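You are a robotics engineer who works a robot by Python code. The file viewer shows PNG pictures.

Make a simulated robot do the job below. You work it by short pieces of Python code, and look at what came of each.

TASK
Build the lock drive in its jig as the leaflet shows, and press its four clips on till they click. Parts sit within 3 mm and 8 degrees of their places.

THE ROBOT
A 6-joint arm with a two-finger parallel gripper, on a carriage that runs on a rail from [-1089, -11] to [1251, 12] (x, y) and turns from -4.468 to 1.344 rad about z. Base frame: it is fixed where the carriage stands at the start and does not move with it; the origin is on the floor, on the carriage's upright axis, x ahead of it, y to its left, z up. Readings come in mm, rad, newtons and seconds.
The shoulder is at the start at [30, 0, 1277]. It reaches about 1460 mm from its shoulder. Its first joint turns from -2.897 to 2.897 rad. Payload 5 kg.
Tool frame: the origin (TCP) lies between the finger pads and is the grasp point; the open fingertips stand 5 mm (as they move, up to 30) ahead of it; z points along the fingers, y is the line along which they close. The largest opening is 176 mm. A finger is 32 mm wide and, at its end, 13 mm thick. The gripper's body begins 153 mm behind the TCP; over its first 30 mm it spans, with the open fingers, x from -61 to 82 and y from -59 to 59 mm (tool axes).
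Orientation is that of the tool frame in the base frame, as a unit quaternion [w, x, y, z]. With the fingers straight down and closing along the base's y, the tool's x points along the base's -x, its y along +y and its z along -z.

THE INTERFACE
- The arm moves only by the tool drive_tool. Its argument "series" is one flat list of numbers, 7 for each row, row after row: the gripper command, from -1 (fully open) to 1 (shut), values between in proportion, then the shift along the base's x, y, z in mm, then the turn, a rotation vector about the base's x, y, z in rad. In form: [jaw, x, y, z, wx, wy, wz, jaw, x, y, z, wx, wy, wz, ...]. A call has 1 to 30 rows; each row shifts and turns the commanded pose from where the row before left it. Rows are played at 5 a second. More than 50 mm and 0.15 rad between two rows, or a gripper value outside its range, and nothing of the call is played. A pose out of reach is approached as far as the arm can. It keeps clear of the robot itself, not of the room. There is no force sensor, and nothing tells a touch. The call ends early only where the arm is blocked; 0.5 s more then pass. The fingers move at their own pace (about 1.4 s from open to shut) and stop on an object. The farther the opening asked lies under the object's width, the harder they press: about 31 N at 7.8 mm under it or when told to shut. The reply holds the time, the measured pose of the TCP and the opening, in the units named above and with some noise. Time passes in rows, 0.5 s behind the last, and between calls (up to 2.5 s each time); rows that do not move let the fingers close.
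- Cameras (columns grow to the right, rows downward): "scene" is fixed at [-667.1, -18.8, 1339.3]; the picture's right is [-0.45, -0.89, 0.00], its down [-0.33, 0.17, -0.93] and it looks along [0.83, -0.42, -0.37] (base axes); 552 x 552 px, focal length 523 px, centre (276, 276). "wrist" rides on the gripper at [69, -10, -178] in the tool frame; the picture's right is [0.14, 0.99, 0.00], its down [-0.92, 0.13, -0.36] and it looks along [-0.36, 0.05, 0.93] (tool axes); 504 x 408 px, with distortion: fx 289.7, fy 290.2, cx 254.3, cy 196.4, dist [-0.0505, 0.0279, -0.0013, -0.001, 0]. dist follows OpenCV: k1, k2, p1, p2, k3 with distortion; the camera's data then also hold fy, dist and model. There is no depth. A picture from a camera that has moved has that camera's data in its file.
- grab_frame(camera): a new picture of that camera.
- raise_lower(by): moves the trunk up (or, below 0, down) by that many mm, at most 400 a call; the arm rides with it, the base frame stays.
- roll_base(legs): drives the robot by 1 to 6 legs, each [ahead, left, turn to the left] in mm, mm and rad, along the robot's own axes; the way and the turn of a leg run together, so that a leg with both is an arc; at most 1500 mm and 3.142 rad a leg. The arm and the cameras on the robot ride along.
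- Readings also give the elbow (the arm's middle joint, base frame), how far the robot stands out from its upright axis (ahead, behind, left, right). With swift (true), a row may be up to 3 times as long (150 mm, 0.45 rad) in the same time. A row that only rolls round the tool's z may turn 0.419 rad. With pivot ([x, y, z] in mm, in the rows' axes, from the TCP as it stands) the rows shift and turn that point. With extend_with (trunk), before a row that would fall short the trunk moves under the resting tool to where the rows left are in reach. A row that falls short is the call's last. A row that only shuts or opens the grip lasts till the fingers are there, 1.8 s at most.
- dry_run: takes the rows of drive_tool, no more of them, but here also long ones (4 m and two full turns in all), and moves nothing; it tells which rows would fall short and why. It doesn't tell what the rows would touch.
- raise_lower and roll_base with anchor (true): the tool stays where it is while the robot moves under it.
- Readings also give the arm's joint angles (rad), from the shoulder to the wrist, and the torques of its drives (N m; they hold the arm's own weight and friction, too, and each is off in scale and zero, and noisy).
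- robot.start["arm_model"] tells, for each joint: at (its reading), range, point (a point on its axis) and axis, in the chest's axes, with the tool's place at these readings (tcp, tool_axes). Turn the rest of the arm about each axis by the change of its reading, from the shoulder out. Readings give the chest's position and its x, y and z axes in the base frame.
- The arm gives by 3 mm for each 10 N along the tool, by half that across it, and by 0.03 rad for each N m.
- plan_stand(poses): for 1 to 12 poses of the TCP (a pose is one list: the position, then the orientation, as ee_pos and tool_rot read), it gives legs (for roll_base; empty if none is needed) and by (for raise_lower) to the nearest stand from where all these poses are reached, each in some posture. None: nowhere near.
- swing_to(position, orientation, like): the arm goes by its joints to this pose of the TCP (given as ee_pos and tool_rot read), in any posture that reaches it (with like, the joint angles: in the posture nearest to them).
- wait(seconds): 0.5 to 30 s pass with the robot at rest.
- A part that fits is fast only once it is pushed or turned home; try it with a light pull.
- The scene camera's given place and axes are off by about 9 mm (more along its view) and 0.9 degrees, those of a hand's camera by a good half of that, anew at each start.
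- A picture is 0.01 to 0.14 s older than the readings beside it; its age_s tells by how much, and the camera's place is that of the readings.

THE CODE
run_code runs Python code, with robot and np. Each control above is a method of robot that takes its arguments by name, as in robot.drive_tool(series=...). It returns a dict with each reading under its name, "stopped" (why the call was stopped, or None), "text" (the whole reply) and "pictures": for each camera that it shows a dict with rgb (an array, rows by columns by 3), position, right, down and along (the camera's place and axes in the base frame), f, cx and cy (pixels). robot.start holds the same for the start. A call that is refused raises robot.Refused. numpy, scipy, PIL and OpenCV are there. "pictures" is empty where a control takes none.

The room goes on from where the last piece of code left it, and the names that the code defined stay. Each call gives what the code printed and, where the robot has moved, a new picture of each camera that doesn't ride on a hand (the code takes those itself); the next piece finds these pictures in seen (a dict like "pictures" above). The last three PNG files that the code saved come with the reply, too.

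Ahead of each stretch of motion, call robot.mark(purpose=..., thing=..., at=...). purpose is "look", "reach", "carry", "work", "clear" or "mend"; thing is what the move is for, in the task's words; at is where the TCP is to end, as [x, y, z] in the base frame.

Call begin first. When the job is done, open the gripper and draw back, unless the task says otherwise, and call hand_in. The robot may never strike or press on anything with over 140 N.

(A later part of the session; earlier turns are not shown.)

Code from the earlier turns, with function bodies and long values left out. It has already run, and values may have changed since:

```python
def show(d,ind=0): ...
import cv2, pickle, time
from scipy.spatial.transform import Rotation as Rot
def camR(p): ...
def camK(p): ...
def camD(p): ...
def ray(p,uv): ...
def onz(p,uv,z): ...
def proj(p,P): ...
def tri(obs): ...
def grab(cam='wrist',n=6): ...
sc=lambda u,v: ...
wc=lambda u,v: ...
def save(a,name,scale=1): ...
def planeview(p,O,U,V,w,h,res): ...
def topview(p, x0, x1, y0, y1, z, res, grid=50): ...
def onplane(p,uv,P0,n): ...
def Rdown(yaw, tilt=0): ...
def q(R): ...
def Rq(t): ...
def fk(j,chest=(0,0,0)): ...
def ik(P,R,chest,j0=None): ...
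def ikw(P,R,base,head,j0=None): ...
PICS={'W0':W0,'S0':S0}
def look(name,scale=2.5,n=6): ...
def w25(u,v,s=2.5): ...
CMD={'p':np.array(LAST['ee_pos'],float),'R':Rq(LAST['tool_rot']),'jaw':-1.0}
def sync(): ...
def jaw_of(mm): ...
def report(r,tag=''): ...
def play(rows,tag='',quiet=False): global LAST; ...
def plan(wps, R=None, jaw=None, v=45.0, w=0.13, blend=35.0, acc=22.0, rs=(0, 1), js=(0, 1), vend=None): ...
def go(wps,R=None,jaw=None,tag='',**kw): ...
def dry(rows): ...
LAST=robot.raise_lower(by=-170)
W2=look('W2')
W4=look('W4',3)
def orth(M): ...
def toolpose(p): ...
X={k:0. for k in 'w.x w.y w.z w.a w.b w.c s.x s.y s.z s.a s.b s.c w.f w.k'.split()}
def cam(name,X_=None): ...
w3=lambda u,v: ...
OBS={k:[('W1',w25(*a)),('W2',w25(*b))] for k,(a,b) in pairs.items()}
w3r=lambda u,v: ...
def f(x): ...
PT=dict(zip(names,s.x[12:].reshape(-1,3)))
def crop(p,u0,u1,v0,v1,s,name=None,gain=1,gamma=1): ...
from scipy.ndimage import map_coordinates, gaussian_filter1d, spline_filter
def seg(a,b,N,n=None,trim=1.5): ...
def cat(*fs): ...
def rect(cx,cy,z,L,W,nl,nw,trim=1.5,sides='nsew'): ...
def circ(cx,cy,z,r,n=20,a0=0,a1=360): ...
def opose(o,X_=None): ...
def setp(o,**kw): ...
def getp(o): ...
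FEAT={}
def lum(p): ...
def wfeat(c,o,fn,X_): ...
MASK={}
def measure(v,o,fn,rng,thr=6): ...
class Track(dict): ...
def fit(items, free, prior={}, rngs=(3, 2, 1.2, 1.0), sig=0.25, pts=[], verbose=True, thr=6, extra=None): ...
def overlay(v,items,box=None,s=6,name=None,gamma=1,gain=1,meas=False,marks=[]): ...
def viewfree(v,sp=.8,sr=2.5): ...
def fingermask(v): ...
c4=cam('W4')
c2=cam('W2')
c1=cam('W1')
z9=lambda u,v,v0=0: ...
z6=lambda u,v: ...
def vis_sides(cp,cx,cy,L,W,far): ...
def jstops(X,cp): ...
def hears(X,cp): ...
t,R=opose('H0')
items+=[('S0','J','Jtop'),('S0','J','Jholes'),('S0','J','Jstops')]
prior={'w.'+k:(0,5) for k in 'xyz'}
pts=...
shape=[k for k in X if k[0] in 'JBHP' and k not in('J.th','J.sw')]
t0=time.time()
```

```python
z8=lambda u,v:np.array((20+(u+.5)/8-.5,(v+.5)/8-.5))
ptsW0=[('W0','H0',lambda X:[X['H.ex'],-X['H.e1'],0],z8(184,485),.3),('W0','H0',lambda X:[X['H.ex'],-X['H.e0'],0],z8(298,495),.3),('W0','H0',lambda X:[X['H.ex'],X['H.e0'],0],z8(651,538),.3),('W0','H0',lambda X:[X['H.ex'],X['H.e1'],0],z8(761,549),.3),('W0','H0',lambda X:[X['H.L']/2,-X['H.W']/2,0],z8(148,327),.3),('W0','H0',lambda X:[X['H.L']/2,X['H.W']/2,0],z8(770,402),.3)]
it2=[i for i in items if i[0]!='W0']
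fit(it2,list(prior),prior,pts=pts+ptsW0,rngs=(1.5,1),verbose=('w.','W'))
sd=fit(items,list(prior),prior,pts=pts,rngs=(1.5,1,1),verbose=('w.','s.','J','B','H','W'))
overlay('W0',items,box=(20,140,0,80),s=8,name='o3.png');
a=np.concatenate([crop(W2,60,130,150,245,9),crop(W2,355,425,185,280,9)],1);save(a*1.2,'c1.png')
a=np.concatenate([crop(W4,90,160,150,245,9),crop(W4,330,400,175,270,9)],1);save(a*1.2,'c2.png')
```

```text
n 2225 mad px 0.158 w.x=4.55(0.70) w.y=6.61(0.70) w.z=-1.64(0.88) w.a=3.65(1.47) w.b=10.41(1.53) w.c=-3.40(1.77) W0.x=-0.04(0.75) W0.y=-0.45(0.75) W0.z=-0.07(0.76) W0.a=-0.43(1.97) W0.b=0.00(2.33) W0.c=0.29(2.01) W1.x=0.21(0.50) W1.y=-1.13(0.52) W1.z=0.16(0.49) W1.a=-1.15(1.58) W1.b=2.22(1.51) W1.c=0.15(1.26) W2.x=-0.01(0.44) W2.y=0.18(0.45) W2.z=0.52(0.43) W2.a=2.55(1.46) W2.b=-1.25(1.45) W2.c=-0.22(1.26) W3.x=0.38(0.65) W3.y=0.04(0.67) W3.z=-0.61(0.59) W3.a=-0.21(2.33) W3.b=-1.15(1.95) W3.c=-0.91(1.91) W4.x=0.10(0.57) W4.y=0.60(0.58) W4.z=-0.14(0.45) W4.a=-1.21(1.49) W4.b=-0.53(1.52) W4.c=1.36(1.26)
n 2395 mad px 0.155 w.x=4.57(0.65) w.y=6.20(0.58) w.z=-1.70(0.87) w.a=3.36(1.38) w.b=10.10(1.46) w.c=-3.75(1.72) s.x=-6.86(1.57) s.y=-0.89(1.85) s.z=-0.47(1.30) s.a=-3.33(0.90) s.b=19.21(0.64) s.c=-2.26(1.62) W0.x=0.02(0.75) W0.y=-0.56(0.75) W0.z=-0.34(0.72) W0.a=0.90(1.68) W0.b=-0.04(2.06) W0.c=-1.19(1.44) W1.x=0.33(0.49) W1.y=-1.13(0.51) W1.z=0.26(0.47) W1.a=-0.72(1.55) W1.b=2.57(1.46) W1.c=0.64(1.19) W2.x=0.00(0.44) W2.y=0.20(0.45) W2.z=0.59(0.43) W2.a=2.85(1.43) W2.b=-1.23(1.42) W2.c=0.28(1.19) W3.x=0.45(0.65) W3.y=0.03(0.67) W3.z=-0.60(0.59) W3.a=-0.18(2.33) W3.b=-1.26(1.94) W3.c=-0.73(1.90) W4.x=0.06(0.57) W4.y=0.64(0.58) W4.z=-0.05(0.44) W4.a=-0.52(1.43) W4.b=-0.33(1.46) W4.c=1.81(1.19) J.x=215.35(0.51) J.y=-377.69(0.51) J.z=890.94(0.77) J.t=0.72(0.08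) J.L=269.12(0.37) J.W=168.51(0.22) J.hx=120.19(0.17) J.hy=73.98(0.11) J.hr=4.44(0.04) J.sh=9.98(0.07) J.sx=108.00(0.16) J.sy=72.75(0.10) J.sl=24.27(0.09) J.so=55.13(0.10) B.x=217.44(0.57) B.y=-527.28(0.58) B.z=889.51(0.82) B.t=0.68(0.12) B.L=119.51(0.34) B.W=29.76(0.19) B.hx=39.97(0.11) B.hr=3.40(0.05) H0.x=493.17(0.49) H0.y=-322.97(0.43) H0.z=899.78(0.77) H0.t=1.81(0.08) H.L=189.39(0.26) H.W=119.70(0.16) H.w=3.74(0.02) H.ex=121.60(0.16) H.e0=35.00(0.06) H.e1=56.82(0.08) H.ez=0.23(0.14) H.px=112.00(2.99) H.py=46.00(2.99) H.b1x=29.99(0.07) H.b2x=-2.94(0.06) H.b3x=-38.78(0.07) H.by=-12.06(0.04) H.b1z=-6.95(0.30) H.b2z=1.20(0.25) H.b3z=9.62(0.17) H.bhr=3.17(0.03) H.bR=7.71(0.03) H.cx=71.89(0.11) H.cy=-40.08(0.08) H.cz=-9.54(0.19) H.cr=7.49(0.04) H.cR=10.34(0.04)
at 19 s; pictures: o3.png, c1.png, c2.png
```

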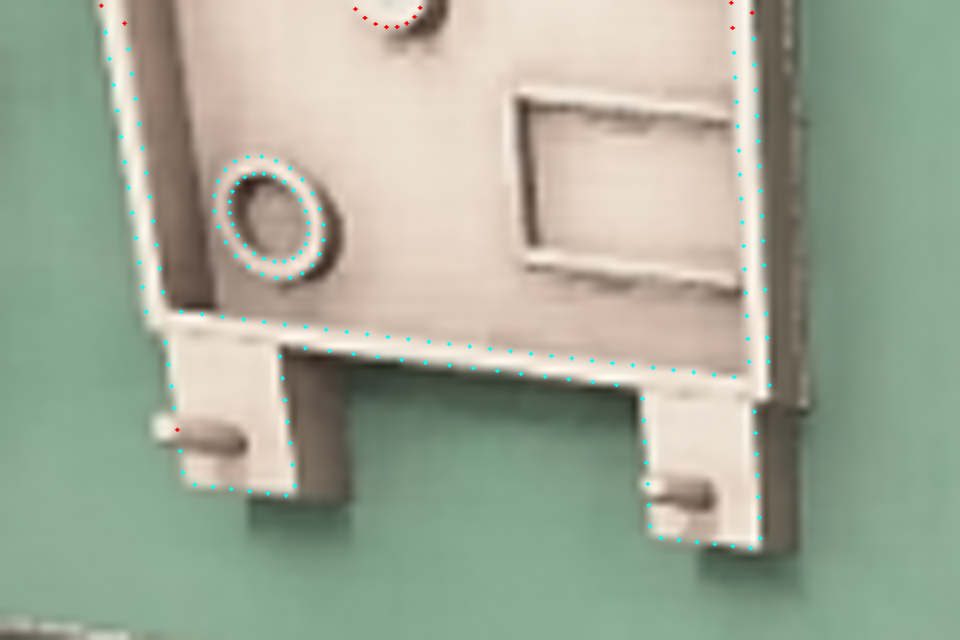

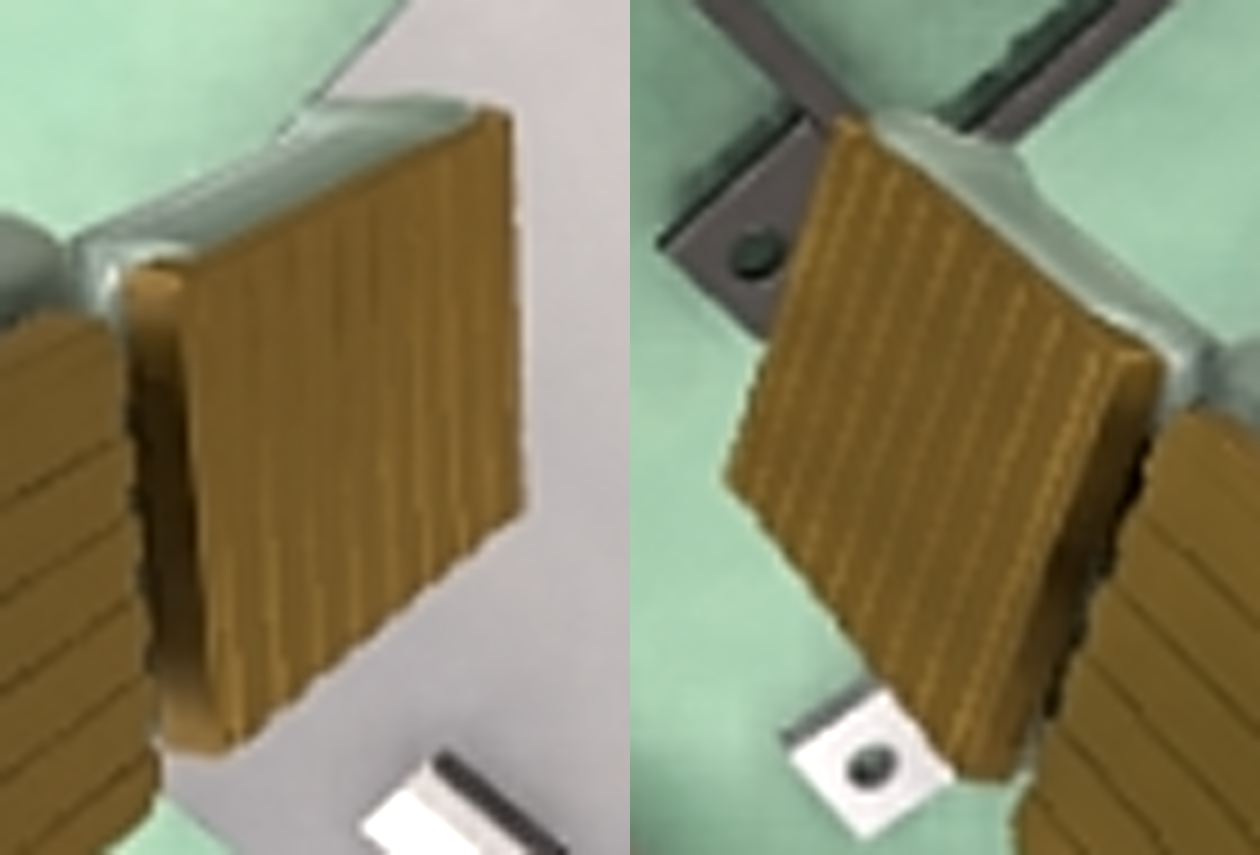

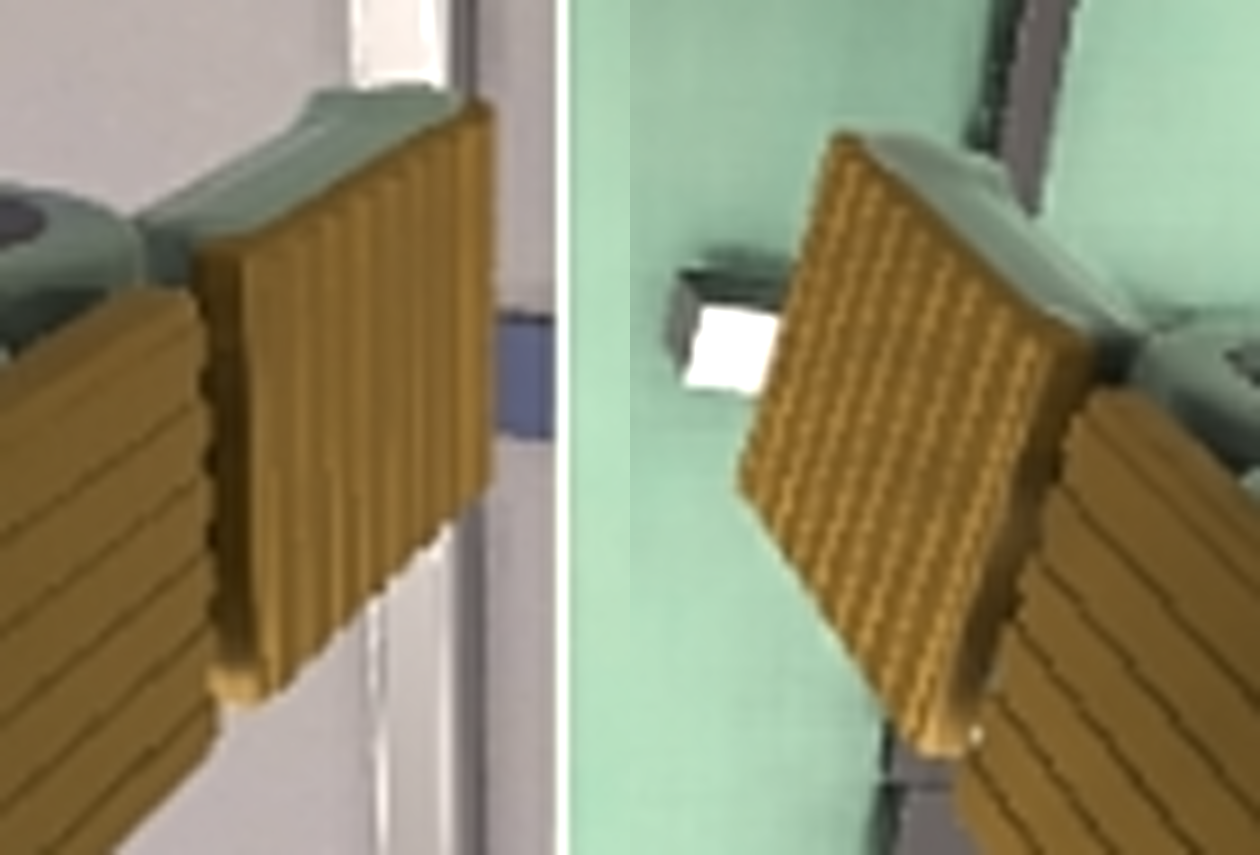

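```python
def toolray(v,uv):
    c=cam(v);return c['Rt'].T@(c['position']-c['t']),c['Rt'].T@ray(c,uv)[0]
def ony(v,uv,y):
    o,d=toolray(v,uv);return o+d*(y-o[1])/d[1]
zz=lambda u0,v0,s:(lambda u,v:np.array((u0+(u+.5)/s-.5,v0+(v+.5)/s-.5)))
a=zz(60,150,9);b=zz(355-70,185,9)
for uv in [(511,108),(526,512),(186,282),(228,750)]: print(ony('W2',a(*uv),-87.9))
for uv in [(836,118),(723,480),(1108,348),(957,778)]: print(ony('W2',b(*uv),87.9))
a=zz(90,150,9);b=zz(330-70,175,9)
for uv in [(492,104),(494,488),(243,256),(266,704)]: print(ony('W4',a(*uv),-73.45))
for uv in [(835,134),(737,488),(1045,335),(920,752)]: print(ony('W4',b(*uv),73.45))
print(toolray('W4',(254,196))[0])
# table height from the foot of the housing and the jig
print(onplane(cam('W0'),z8(797,553),opose('H0')[0]+opose('H0')[1]@[0,56.8,0],opose('H0')[1][:,1]), onplane(cam('W0'),z8(351,500),opose('H0')[0]+opose('H0')[1]@[0,-35,0],opose('H0')[1][:,1]))
print(onplane(cam('W4'),z9(290,1117,150),opose('J')[0]+opose('J')[1]@[134.5,0,0],opose('J')[1][:,0]))
print('floor',onplane(cam('W4'),z9(600,810,150),opose('H0')[0]+opose('H0')[1]@[-91,0,0],opose('H0')[1][:,0]))
```

```text
[ 13.89 -87.9    9.88]
[-19.56 -87.9   10.77]
[ 14.03 -87.9  -33.5 ]
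[-17.91 -87.9  -32.73]
[17.73 87.9  -1.65]
[-12.48  87.9   -1.86]
[ 18.65  87.9  -42.02]
[-11.14  87.9  -42.85]
[ 13.19 -73.45  22.27]
[-20.66 -73.45  23.72]
[ 14.24 -73.45 -22.16]
[-18.63 -73.45 -20.51]
[18.2  73.45  7.5 ]
[-12.07  73.45   7.28]
[ 19.32  73.45 -33.08]
[-10.1   73.45 -34.26]
[  73.27   -2.1  -179.2 ]
[ 612.78 -262.37  883.34] [ 615.13 -354.14  882.33]
[ 348.8  -292.57  880.78]
floor [ 402.25 -327.08  884.8 ]
at 19 s; pictures: none, as the robot has not moved
```

```python
ZT=881.5
def tipz(o): return 30-100+np.sqrt(100**2-(o/2-21.7)**2)
GOFF=np.array([0,2.9,0.])
def actual(v):
    c=cam(v);return c['t']+c['Rt']@GOFF,Rot.from_matrix(c['Rt'])
def aim(v,P,R):
    # commanded pose that brings the seen grasp centre to P, R
    t,Ra=actual(v);cp,cR=PICS[v]['cmd']
    dR=R*Ra.inv()
    return cp+(np.array(P,float)-t)+Ra.apply(GOFF)-R.apply(GOFF),dR*cR
W4['cmd']=(CMD['p'].copy(),CMD['R'])
def look(name,scale=3,n=6):
    p=grab('wrist',n); p['r']={k:v for k,v in LAST.items() if k not in('pictures','text')}; p['cmd']=(CMD['p'].copy(),CMD['R']); PICS[name]=p
    fingermask(name)
    if scale: save(p['img'],name+'.png',scale)
    return p
def grip(mm,tag='grip'): return play([[jaw_of(mm),0,0,0,0,0,0]],tag)
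def mark(purpose,thing,at): robot.mark(purpose=purpose,thing=thing,at=[float(round(x,1)) for x in at])
P,R=aim('W4',[X['H0.x'],X['H0.y'],ZT+4.5+tipz(119)],Rdown(180+X['H0.t']));print(P,actual('W4')[0],CMD['p'])
mark('reach','housing',P)
go([[P[0],P[1],P[2]+35],P],R,jaw_of(138),'down',v=30,acc=14,rs=(0,.6),js=(0,.6))
W5=look('W5',0)
pr=viewfree('W5',1.5,4)
its=[('W5','H0',f) for f in('Hout','Hin','Hears','Hbh','HbR','Hcap','HcapR')]+[('W5','J',f) for f in('Jtop','Jholes','Jstops')]
fit(its,list(pr),pr,rngs=(5,3,2,1,1))
print(actual('W5')[0],(actual('W5')[1]*Rdown(180+X['H0.t']).inv()).as_rotvec()*1000)
overlay('W5',its,box=(0,504,0,408),s=3,name='o1.png');
```

```text
[ 491.91 -324.62  905.87] [ 487.16 -324.35  987.73] [ 486. -326.  985.]
down t 20.6 pos [493.1, -323.3, 905.9] err [1.19 1.32 0.03] rerr(mrad) [-3.71 -0.5  -3.11] open 137.7 tq [-0.81, -36.26, 1.96, -9.69, 0.46, -0.09, 0.24] 
n 565 mad px 0.173 W5.x=-0.32(0.02) W5.y=2.06(0.02) W5.z=0.46(0.03) W5.a=-1.10(0.59) W5.b=-1.47(0.31) W5.c=0.21(0.15)
[ 494.63 -322.63  905.97] [-0.29 -4.02  1.3 ]
at 21 s; pictures: scene, o1.png
```

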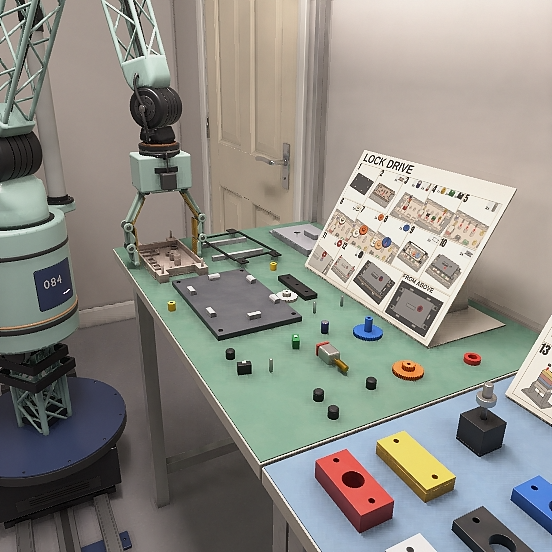

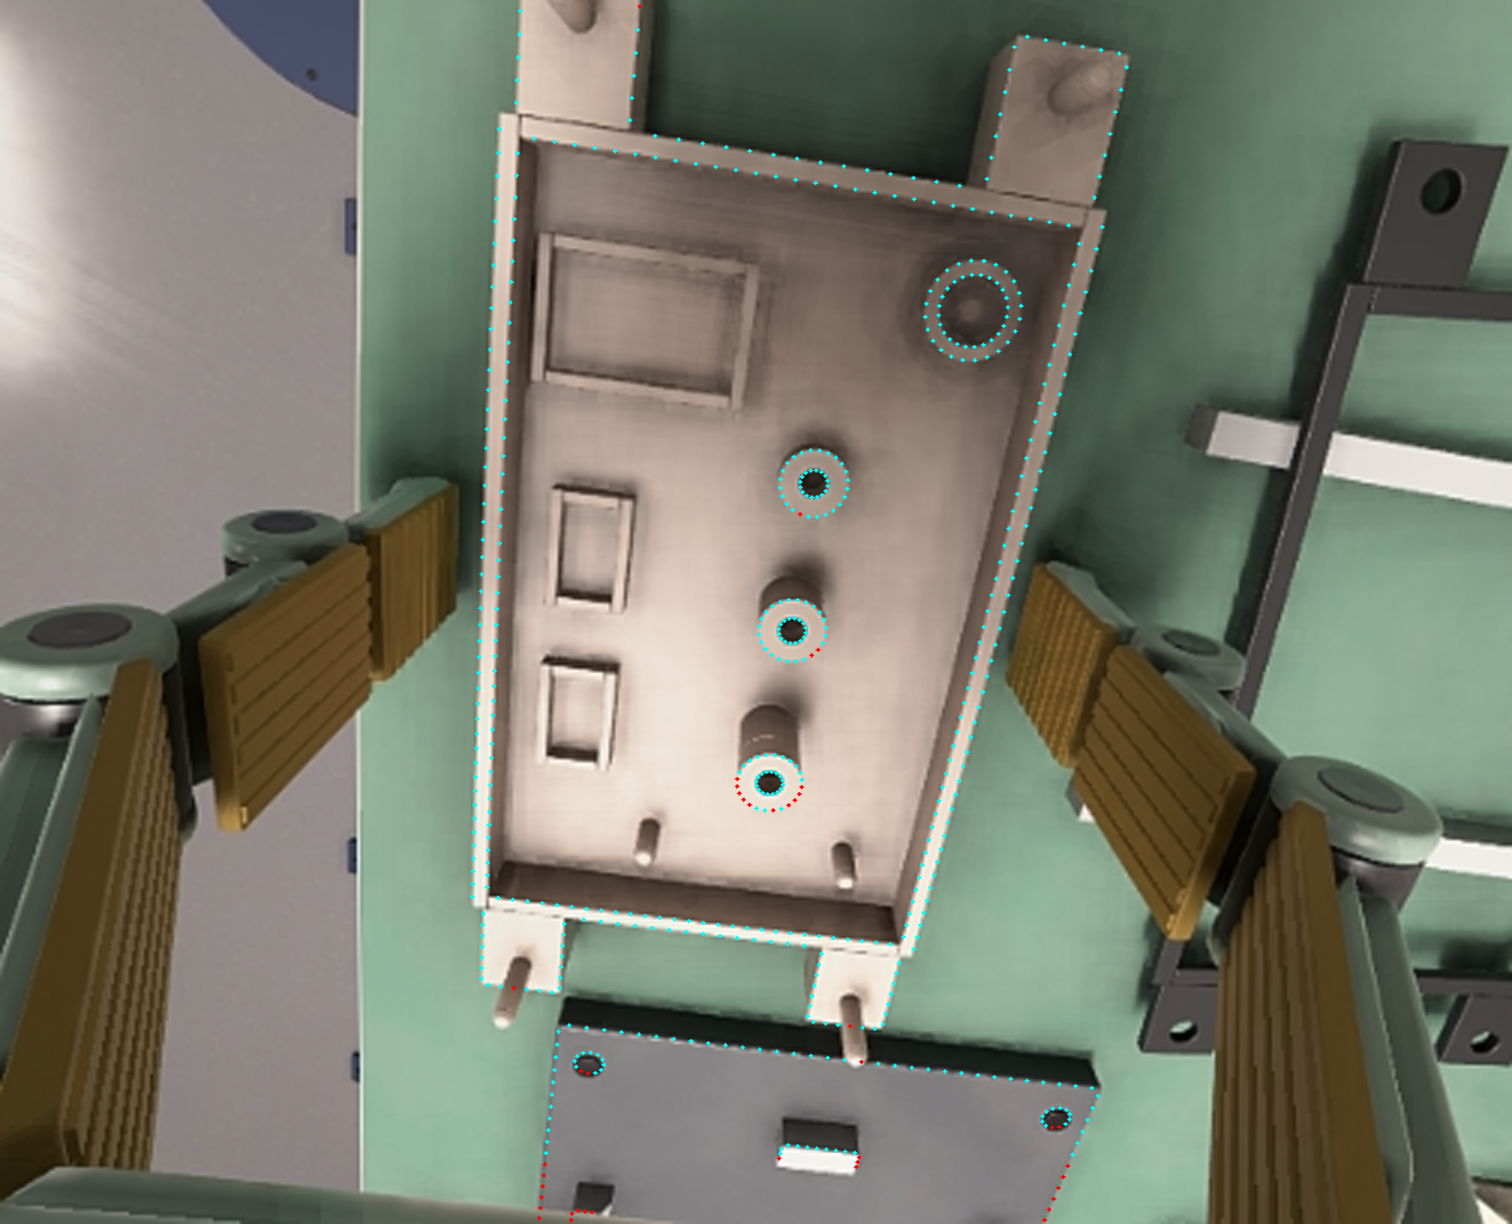

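```python
items+=its; prior.update(viewfree('W5'))
sd=fit(items,list(prior),prior,pts=pts,rngs=(1.5,1,1),verbose=('w.','J','H','W'))
def resid(items):
    for v,o,fn in items:
        ok,e,n,w=measure(v,o,fn,1.2);c=cam(v)
        if ok.sum()>3:
            r=np.sum((e-proj(c,wfeat(c,o,fn,X)[0]))*n,1)[ok];print(v,o,fn,ok.sum(),'/',len(ok),'%.2f %.2f'%(r.mean(),r.std()),end=' | ')
    print()
resid(items)
print(actual('W5')[0])
X0=dict(X)
pr2=dict(prior);pr2.update({'w.f':(0,3),'w.k':(0,10)})
fit(items,list(pr2),pr2,pts=pts,rngs=(1,1),verbose=('w.','J.x','J.y','J.z','H0'))
X.update(X0)
crop(W5,160,340,30,180,9,'c1.png',gamma=1.5);crop(W5,145,325,180,365,8,'c2.png',gamma=1.5);
```

```text
n 2962 mad px 0.154 w.x=4.57(0.58) w.y=5.56(0.52) w.z=-1.59(0.83) w.a=2.44(1.22) w.b=9.39(1.26) w.c=-3.16(1.62) W0.x=-0.02(0.75) W0.y=-0.64(0.74) W0.z=-0.28(0.71) W0.a=0.76(1.61) W0.b=0.70(1.99) W0.c=-1.39(1.36) W1.x=0.58(0.46) W1.y=-1.37(0.49) W1.z=0.17(0.44) W1.a=-0.26(1.47) W1.b=2.89(1.34) W1.c=0.67(1.08) W2.x=0.21(0.40) W2.y=-0.11(0.41) W2.z=0.62(0.38) W2.a=3.02(1.32) W2.b=-0.87(1.30) W2.c=0.44(1.08) W3.x=0.45(0.64) W3.y=0.11(0.66) W3.z=-0.57(0.58) W3.a=-0.08(2.33) W3.b=-0.96(1.93) W3.c=-0.80(1.87) W4.x=0.24(0.46) W4.y=-0.04(0.47) W4.z=-0.30(0.38) W4.a=-0.49(1.29) W4.b=1.04(1.27) W4.c=1.56(1.08) J.x=215.14(0.50) J.y=-377.80(0.50) J.z=891.00(0.76) J.t=0.69(0.08) J.L=269.25(0.35) J.W=168.51(0.21) J.hx=119.99(0.16) J.hy=74.02(0.10) J.hr=4.45(0.04) J.sh=10.06(0.06) J.sx=107.94(0.15) J.sy=72.75(0.10) J.sl=24.30(0.09) J.so=55.12(0.10) H0.x=492.98(0.46) H0.y=-323.23(0.40) H0.z=899.49(0.76) H0.t=1.76(0.08) H.L=189.50(0.23) H.W=119.66(0.15) H.w=3.76(0.02) H.ex=121.65(0.15) H.e0=35.02(0.05) H.e1=56.82(0.08) H.ez=0.15(0.09) H.px=112.00(2.99) H.py=46.00(2.99) H.b1x=30.04(0.06) H.b2x=-2.92(0.06) H.b3x=-38.77(0.07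) H.by=-12.03(0.03) H.b1z=-7.21(0.23) H.b2z=1.06(0.18) H.b3z=9.52(0.11) H.bhr=3.21(0.02) H.bR=7.72(0.02) H.cx=71.90(0.09) H.cy=-40.01(0.07) H.cz=-9.52(0.18) H.cr=7.48(0.03) H.cR=10.39(0.03) W5.x=-0.30(0.46) W5.y=1.31(0.47) W5.z=0.17(0.40) W5.a=-1.45(1.27) W5.b=-0.65(1.25) W5.c=0.08(1.08)
W1 J Jtop 153 / 164 -0.05 0.37 | W1 J Jholes 38 / 48 -0.06 0.31 | W1 J Jstops 84 / 84 -0.02 0.22 | W1 B Bholes 30 / 30 0.13 0.14 | W1 B Btop 31 / 31 -0.01 0.05 | W2 J Jtop 137 / 164 0.01 0.27 | W2 J Jholes 36 / 48 0.04 0.30 | W2 J Jstops 70 / 84 0.00 0.25 | W2 B Bholes 30 / 30 -0.02 0.16 | W2 B Btop 31 / 31 -0.01 0.06 | W4 J Jtop 94 / 164 0.22 0.44 | W4 J Jholes 24 / 48 0.11 0.23 | W4 J Jstops 42 / 84 0.02 0.15 | W4 B Bholes 20 / 30 -0.10 0.11 | W4 B Btop 15 / 31 0.03 0.08 | W0 H0 Hout 41 / 118 0.05 0.13 | W0 H0 Hin 53 / 146 0.02 0.22 | W0 H0 Hears 39 / 80 0.05 0.19 | W0 H0 Hcap 24 / 24 -0.05 0.08 | W0 H0 HcapR 24 / 24 -0.09 0.14 | W1 H0 Hout 71 / 118 -0.02 0.06 | W1 H0 Hin 86 / 146 0.07 0.14 | W1 H0 Hears 40 / 80 0.02 0.08 | W1 H0 Hbh 48 / 48 -0.04 0.10 | W1 H0 HbR 70 / 72 -0.04 0.14 | W1 H0 Hcap 13 / 24 0.02 0.11 | W1 H0 HcapR 12 / 24 -0.08 0.08 | W2 H0 Hout 44 / 118 -0.04 0.08 | W2 H0 Hin 58 / 146 0.02 0.07 | W2 H0 Hears 40 / 80 0.01 0.09 | W2 H0 Hbh 16 / 48 -0.00 0.08 | W2 H0 HbR 24 / 72 0.08 0.09 | W4 H0 Hout 118 / 118 0.02 0.13 | W4 H0 Hin 146 / 146 -0.01 0.15 | W4 H0 Hears 78 / 80 -0.01 0.15 | W4 H0 Hbh 48 / 48 -0.04 0.09 | W4 H0 HbR 61 / 72 -0.04 0.13 | W4 H0 Hcap 24 / 24 0.06 0.11 | W4 H0 HcapR 24 / 24 -0.02 0.14 | S0 J Jtop 163 / 164 -0.00 0.26 | S0 J Jholes 48 / 48 0.01 0.38 | S0 J Jstops 83 / 84 0.03 0.20 | W5 H0 Hout 118 / 118 -0.00 0.14 | W5 H0 Hin 146 / 146 -0.02 0.15 | W5 H0 Hears 68 / 80 -0.02 0.17 | W5 H0 Hbh 48 / 48 0.06 0.09 | W5 H0 HbR 59 / 72 0.01 0.16 | W5 H0 Hcap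 24 / 24 -0.03 0.13 | W5 H0 HcapR 24 / 24 0.07 0.09 | W5 J Jtop 49 / 164 0.13 0.42 | W5 J Jholes 24 / 48 0.16 0.53 | W5 J Jstops 10 / 84 -0.14 0.16 | 
[ 494.66 -323.38  905.69]
n 2961 mad px 0.151 w.x=4.45(0.72) w.y=5.84(0.53) w.z=-2.90(1.07) w.a=2.80(1.22) w.b=10.20(1.34) w.c=-2.77(1.63) J.x=215.31(0.50) J.y=-378.03(0.50) J.z=891.30(0.76) H0.x=492.84(0.46) H0.y=-323.54(0.41) H0.z=899.81(0.77) H0.t=1.73(0.08) w.f=0.83(0.70) w.k=3.42(0.76)
at 21 s; pictures: c1.png, c2.png
```

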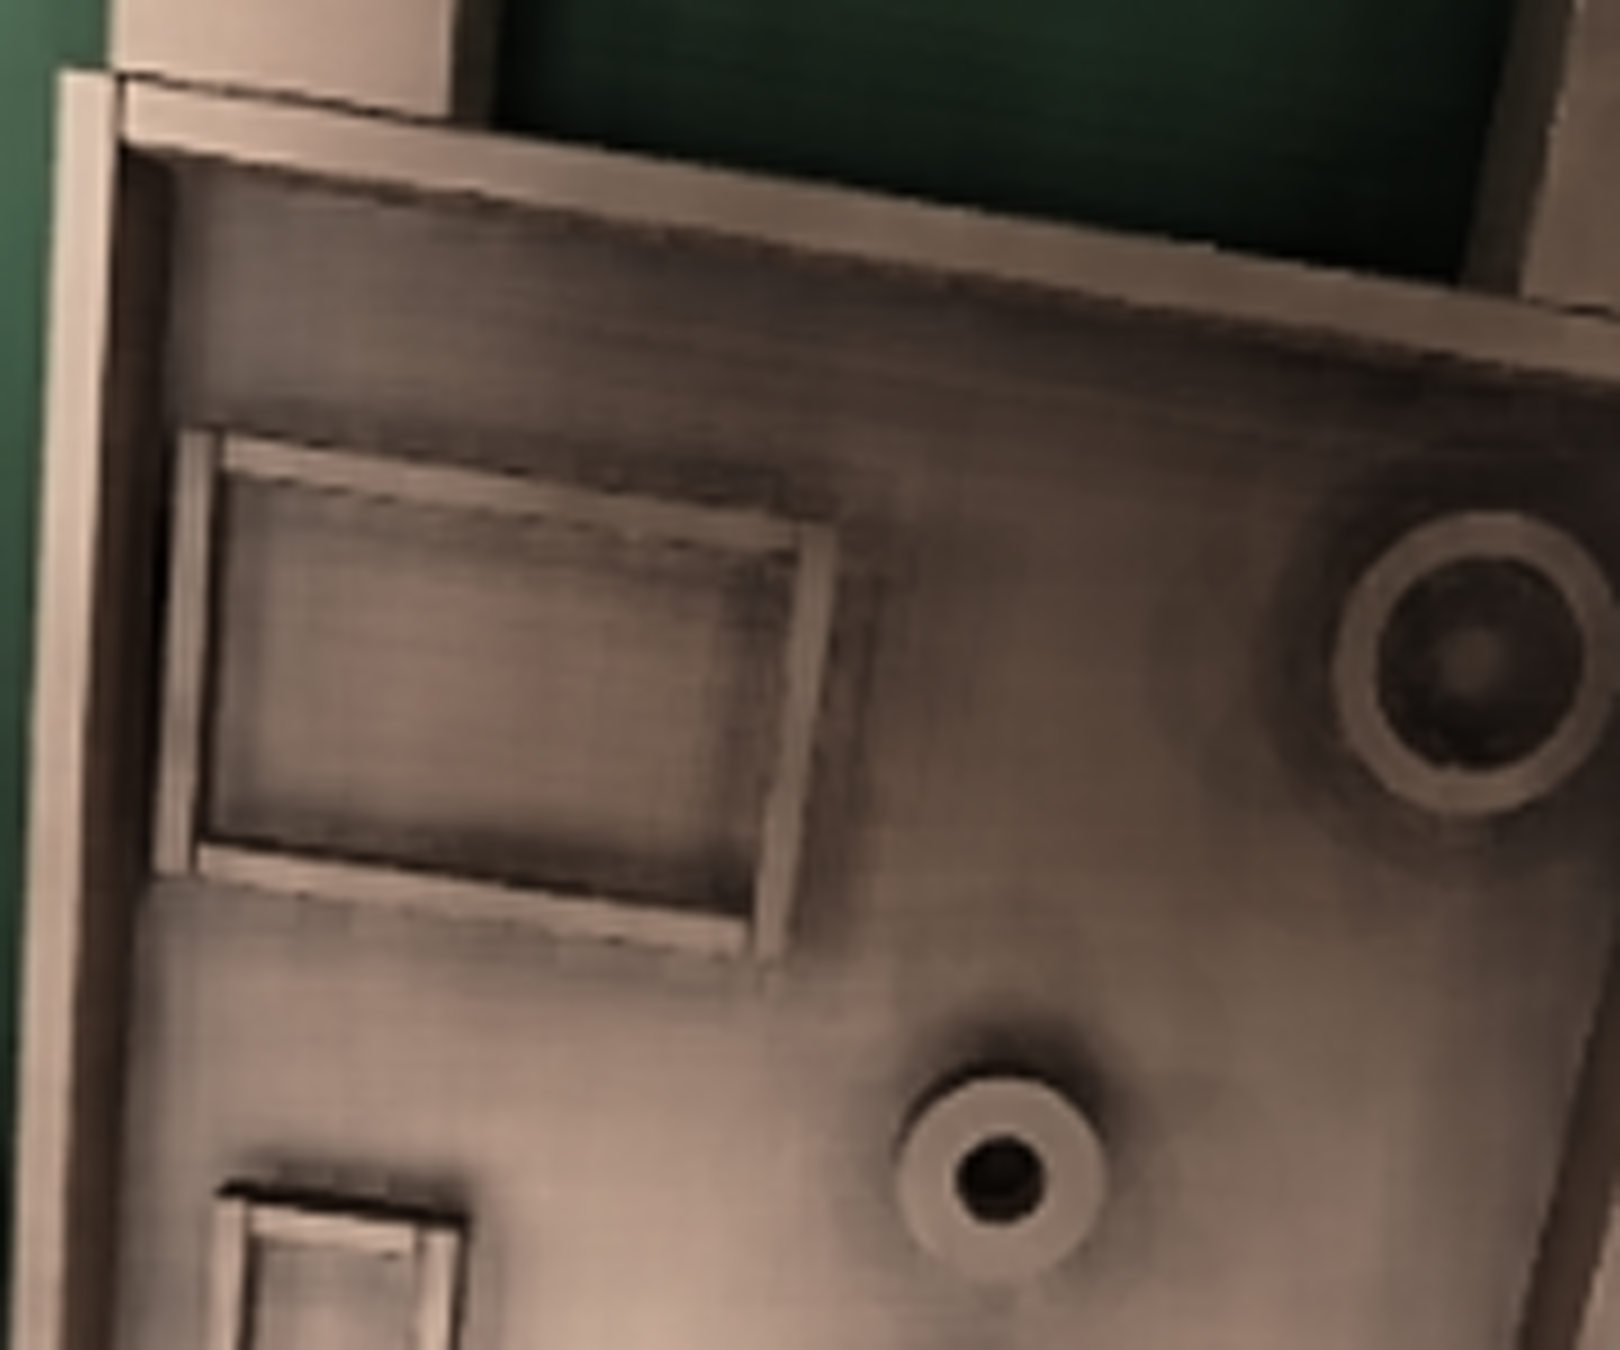

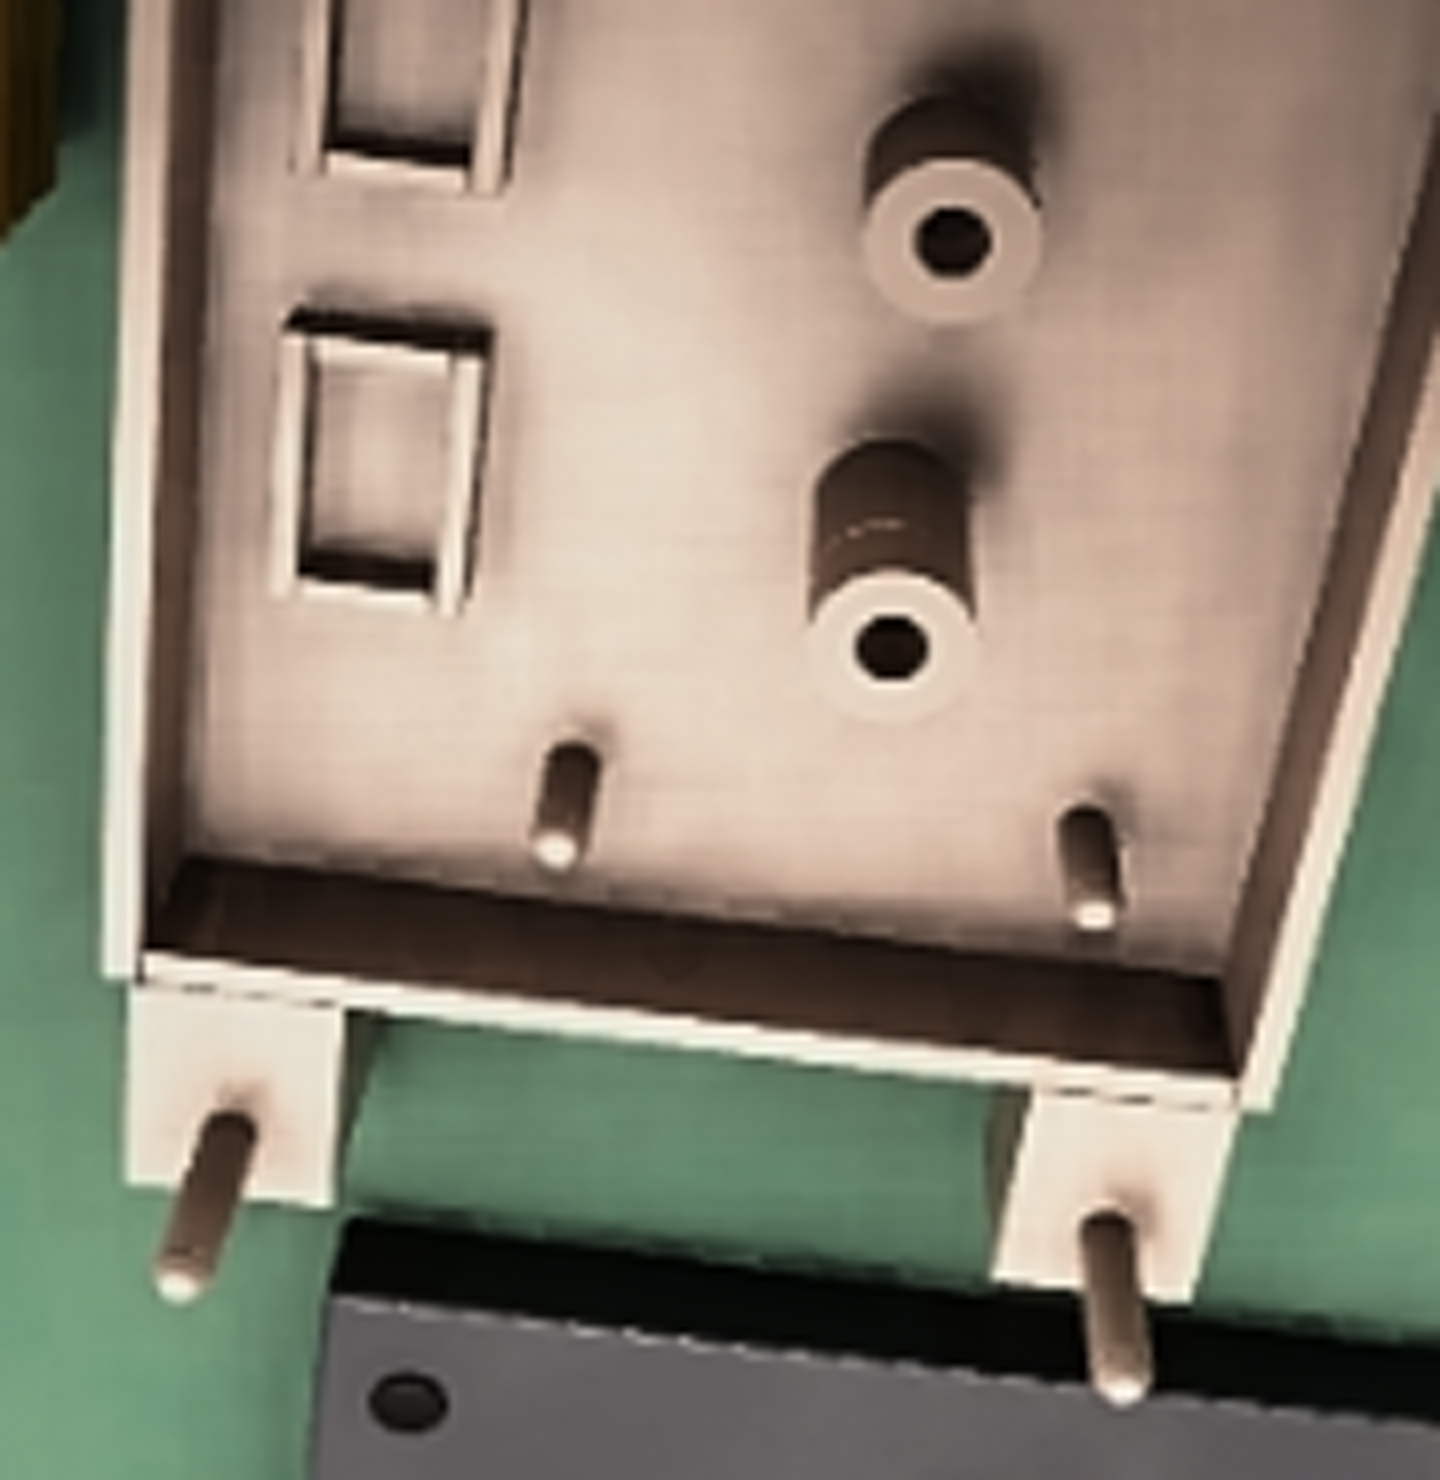

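```python
GOFF=np.array([0,2.2,0.])
play([[jaw_of(124),-1,0,2,0,0,0],[jaw_of(108),0,0,0,0,0,0]],'grip')
W6=look('W6',0)
pr=viewfree('W6',1.5,4)
setp('H1',**{k:X['H0.'+k] for k in 'xyzt'})
HF=('Hout','Hin','Hears','Hbh','HbR','Hcap','HcapR');JF=('Jtop','Jstops')
def hold(o,ow,v):
    c=cam(v);t,R=opose(ow);setR(o,c['Rt'].T@(t-c['t']),c['Rt'].T@R)
def setR(o,t,R):
    X[o+'.x'],X[o+'.y'],X[o+'.z']=t
    if o.startswith('T'): R=FLIP.T@R
    zax=R[:,2];ax=np.cross([0,0,1],zax);s=np.linalg.norm(ax);rv=ax/(s+1e-12)*np.arctan2(s,zax[2])
    Rz=Rot.from_rotvec(rv).as_matrix().T@R
    X[o+'.a'],X[o+'.b']=np.degrees(rv[:2]);X[o+'.t']=np.degrees(np.arctan2(Rz[1,0],Rz[0,0]))
FLIP=np.diag([1.,-1,-1])
_op=opose
def opose(o,X_=None):
    X_=X if X_ is None else X_
    R=Rot.from_rotvec([np.radians(X_.get(o+'.a',0)),np.radians(X_.get(o+'.b',0)),0]).as_matrix()@Rot.from_euler('z',X_.get(o+'.t',0),degrees=True).as_matrix()
    if o.startswith('T'): R=FLIP@R
    return np.array([X_[o+'.x'],X_[o+'.y'],X_[o+'.z']]),R
hold('TH','H0','W5');X['TH.z']+=2
its=[('W6','TH',f) for f in HF]
fit(its,['TH.'+k for k in 'xyzabt'],rngs=(5,3,2,1,1))
overlay('W6',its,box=(0,504,0,408),s=3,name='o1.png');
```

```text
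grip t 21.4 pos [492.7, -324.1, 906.1] err [ 1.79  0.52 -1.77] rerr(mrad) [-3.71 -0.5  -3.11] open 119.9 tq [-0.62, -35.64, 1.92, -9.99, 0.53, 0.21, 0.2] 
n 468 mad px 0.134 TH.x=-1.09(0.02) TH.y=2.42(0.02) TH.z=8.74(0.03) TH.a=0.11(0.06) TH.b=0.08(0.02) TH.t=-0.02(0.01)
at 21 s; pictures: scene, o1.png
```

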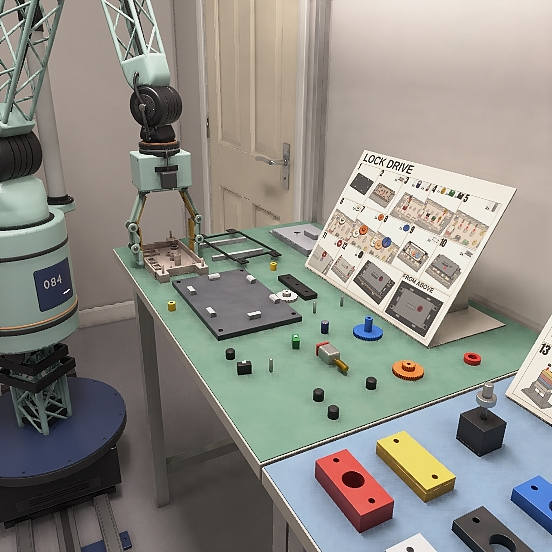

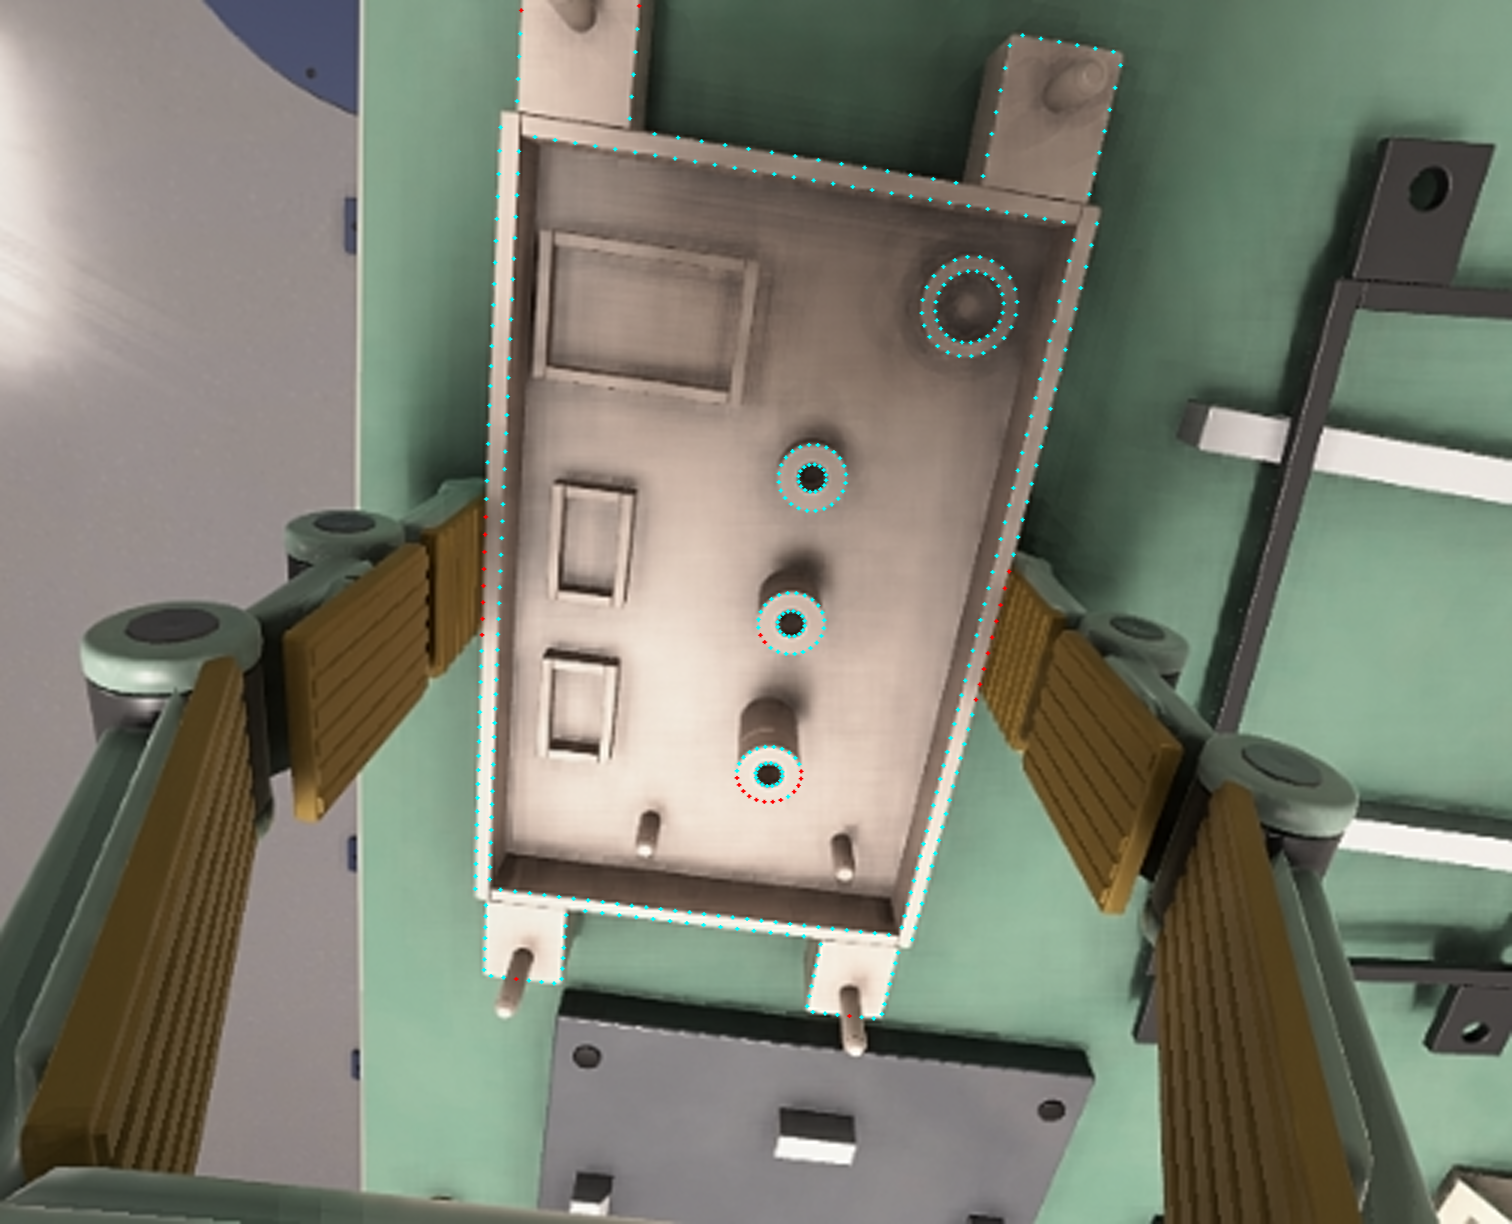

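```python
X['J.hz']=1.;prior['J.hz']=(1,2)
FEAT['Jholes']=(lambda X,cp:cat(*[circ(a*X['J.hx'],b*X['J.hy'],X['J.hz'],X['J.hr'],12) for a in(-1,1) for b in(-1,1)]),-1)
X['J.ch']=.5;prior['J.ch']=(.5,1)
def jtop(X,cp):
    o=[]
    for k in 'nsew':
        near=k in vis_sides(cp,0,0,269,168.5,False);d=X['J.ch'] if near else 0
        o.append(rect(0,0,0,X['J.L']-2*d,X['J.W']-2*d,50,32,3,k))
    return cat(*o)
FEAT['Jtop']=(jtop,0)
fit(items,list(prior),prior,pts=pts,rngs=(1.2,1),verbose=('w.','J','H0'))
fit([('W6','TH',f) for f in HF],['TH.'+k for k in 'xyzabt'],rngs=(2,1))
def aimheld(v,o,P,R,pt=(0,0,0)):
    # commanded pose that brings the point pt of the held thing o to P, with the thing turned to R
    c=cam(v);t,Ro=opose(o);cp,cR=PICS[v]['cmd'];R=R.as_matrix() if isinstance(R,Rot) else R
    Rt=R@Ro.T; tt=np.array(P,float)-Rt@(t+Ro@np.array(pt,float))
    return cp+tt-c['t'],Rot.from_matrix(Rt@c['Rt'].T)*cR
Rz=lambda d:Rot.from_euler('z',d,degrees=True)
pr=viewfree('W6',1.5,4);fit([('W6','J',f) for f in('Jtop','Jholes','Jstops')]+[('W6','H0',f) for f in HF],list(pr),pr,rngs=(4,2,1))
P,R=aimheld('W6','TH',[X['J.x'],X['J.y'],X['J.z']+18+14],Rz(X['J.t']));print(P)
mark('carry','housing',P-[0,0,14])
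p0=CMD['p']
go([[p0[0],p0[1],P[2]+22],[P[0],P[1],P[2]+22],P],R,None,'over jig',blend=25,v=40,acc=16,rs=(.15,.8))
W7=look('W7',3)
```

```text
n 2963 mad px 0.146 w.x=4.71(0.58) w.y=5.66(0.52) w.z=-1.63(0.83) w.a=2.72(1.22) w.b=9.12(1.26) w.c=-2.90(1.63) J.x=215.21(0.50) J.y=-377.76(0.50) J.z=890.69(0.76) J.t=0.72(0.08) J.L=270.40(0.41) J.W=168.83(0.21) J.hx=120.25(0.16) J.hy=73.85(0.10) J.hr=4.52(0.03) J.sh=10.63(0.08) J.sx=107.99(0.15) J.sy=72.68(0.10) J.sl=24.28(0.09) J.so=55.13(0.10) H0.x=492.97(0.46) H0.y=-323.22(0.40) H0.z=899.54(0.76) H0.t=1.75(0.08) J.hz=1.28(0.09) J.ch=0.84(0.13)
n 468 mad px 0.134 TH.x=-1.02(0.02) TH.y=2.45(0.02) TH.z=8.69(0.03) TH.a=0.12(0.06) TH.b=0.09(0.02) TH.t=-0.04(0.01)
n 554 mad px 0.162 W6.x=0.10(0.02) W6.y=2.45(0.02) W6.z=0.42(0.03) W6.a=-2.89(0.56) W6.b=-0.99(0.31) W6.c=0.82(0.15)
[ 213.21 -379.16  931.03]
over jig t 24.1 pos [213.5, -380.0, 929.4] err [ 0.29 -0.84 -1.63] rerr(mrad) [0.18 2.69 1.41] open 119.9 tq [-0.8, -55.68, 2.04, -18.02, 0.49, 0.0, 0.26]
at 24 s; pictures: scene, W7.png
```

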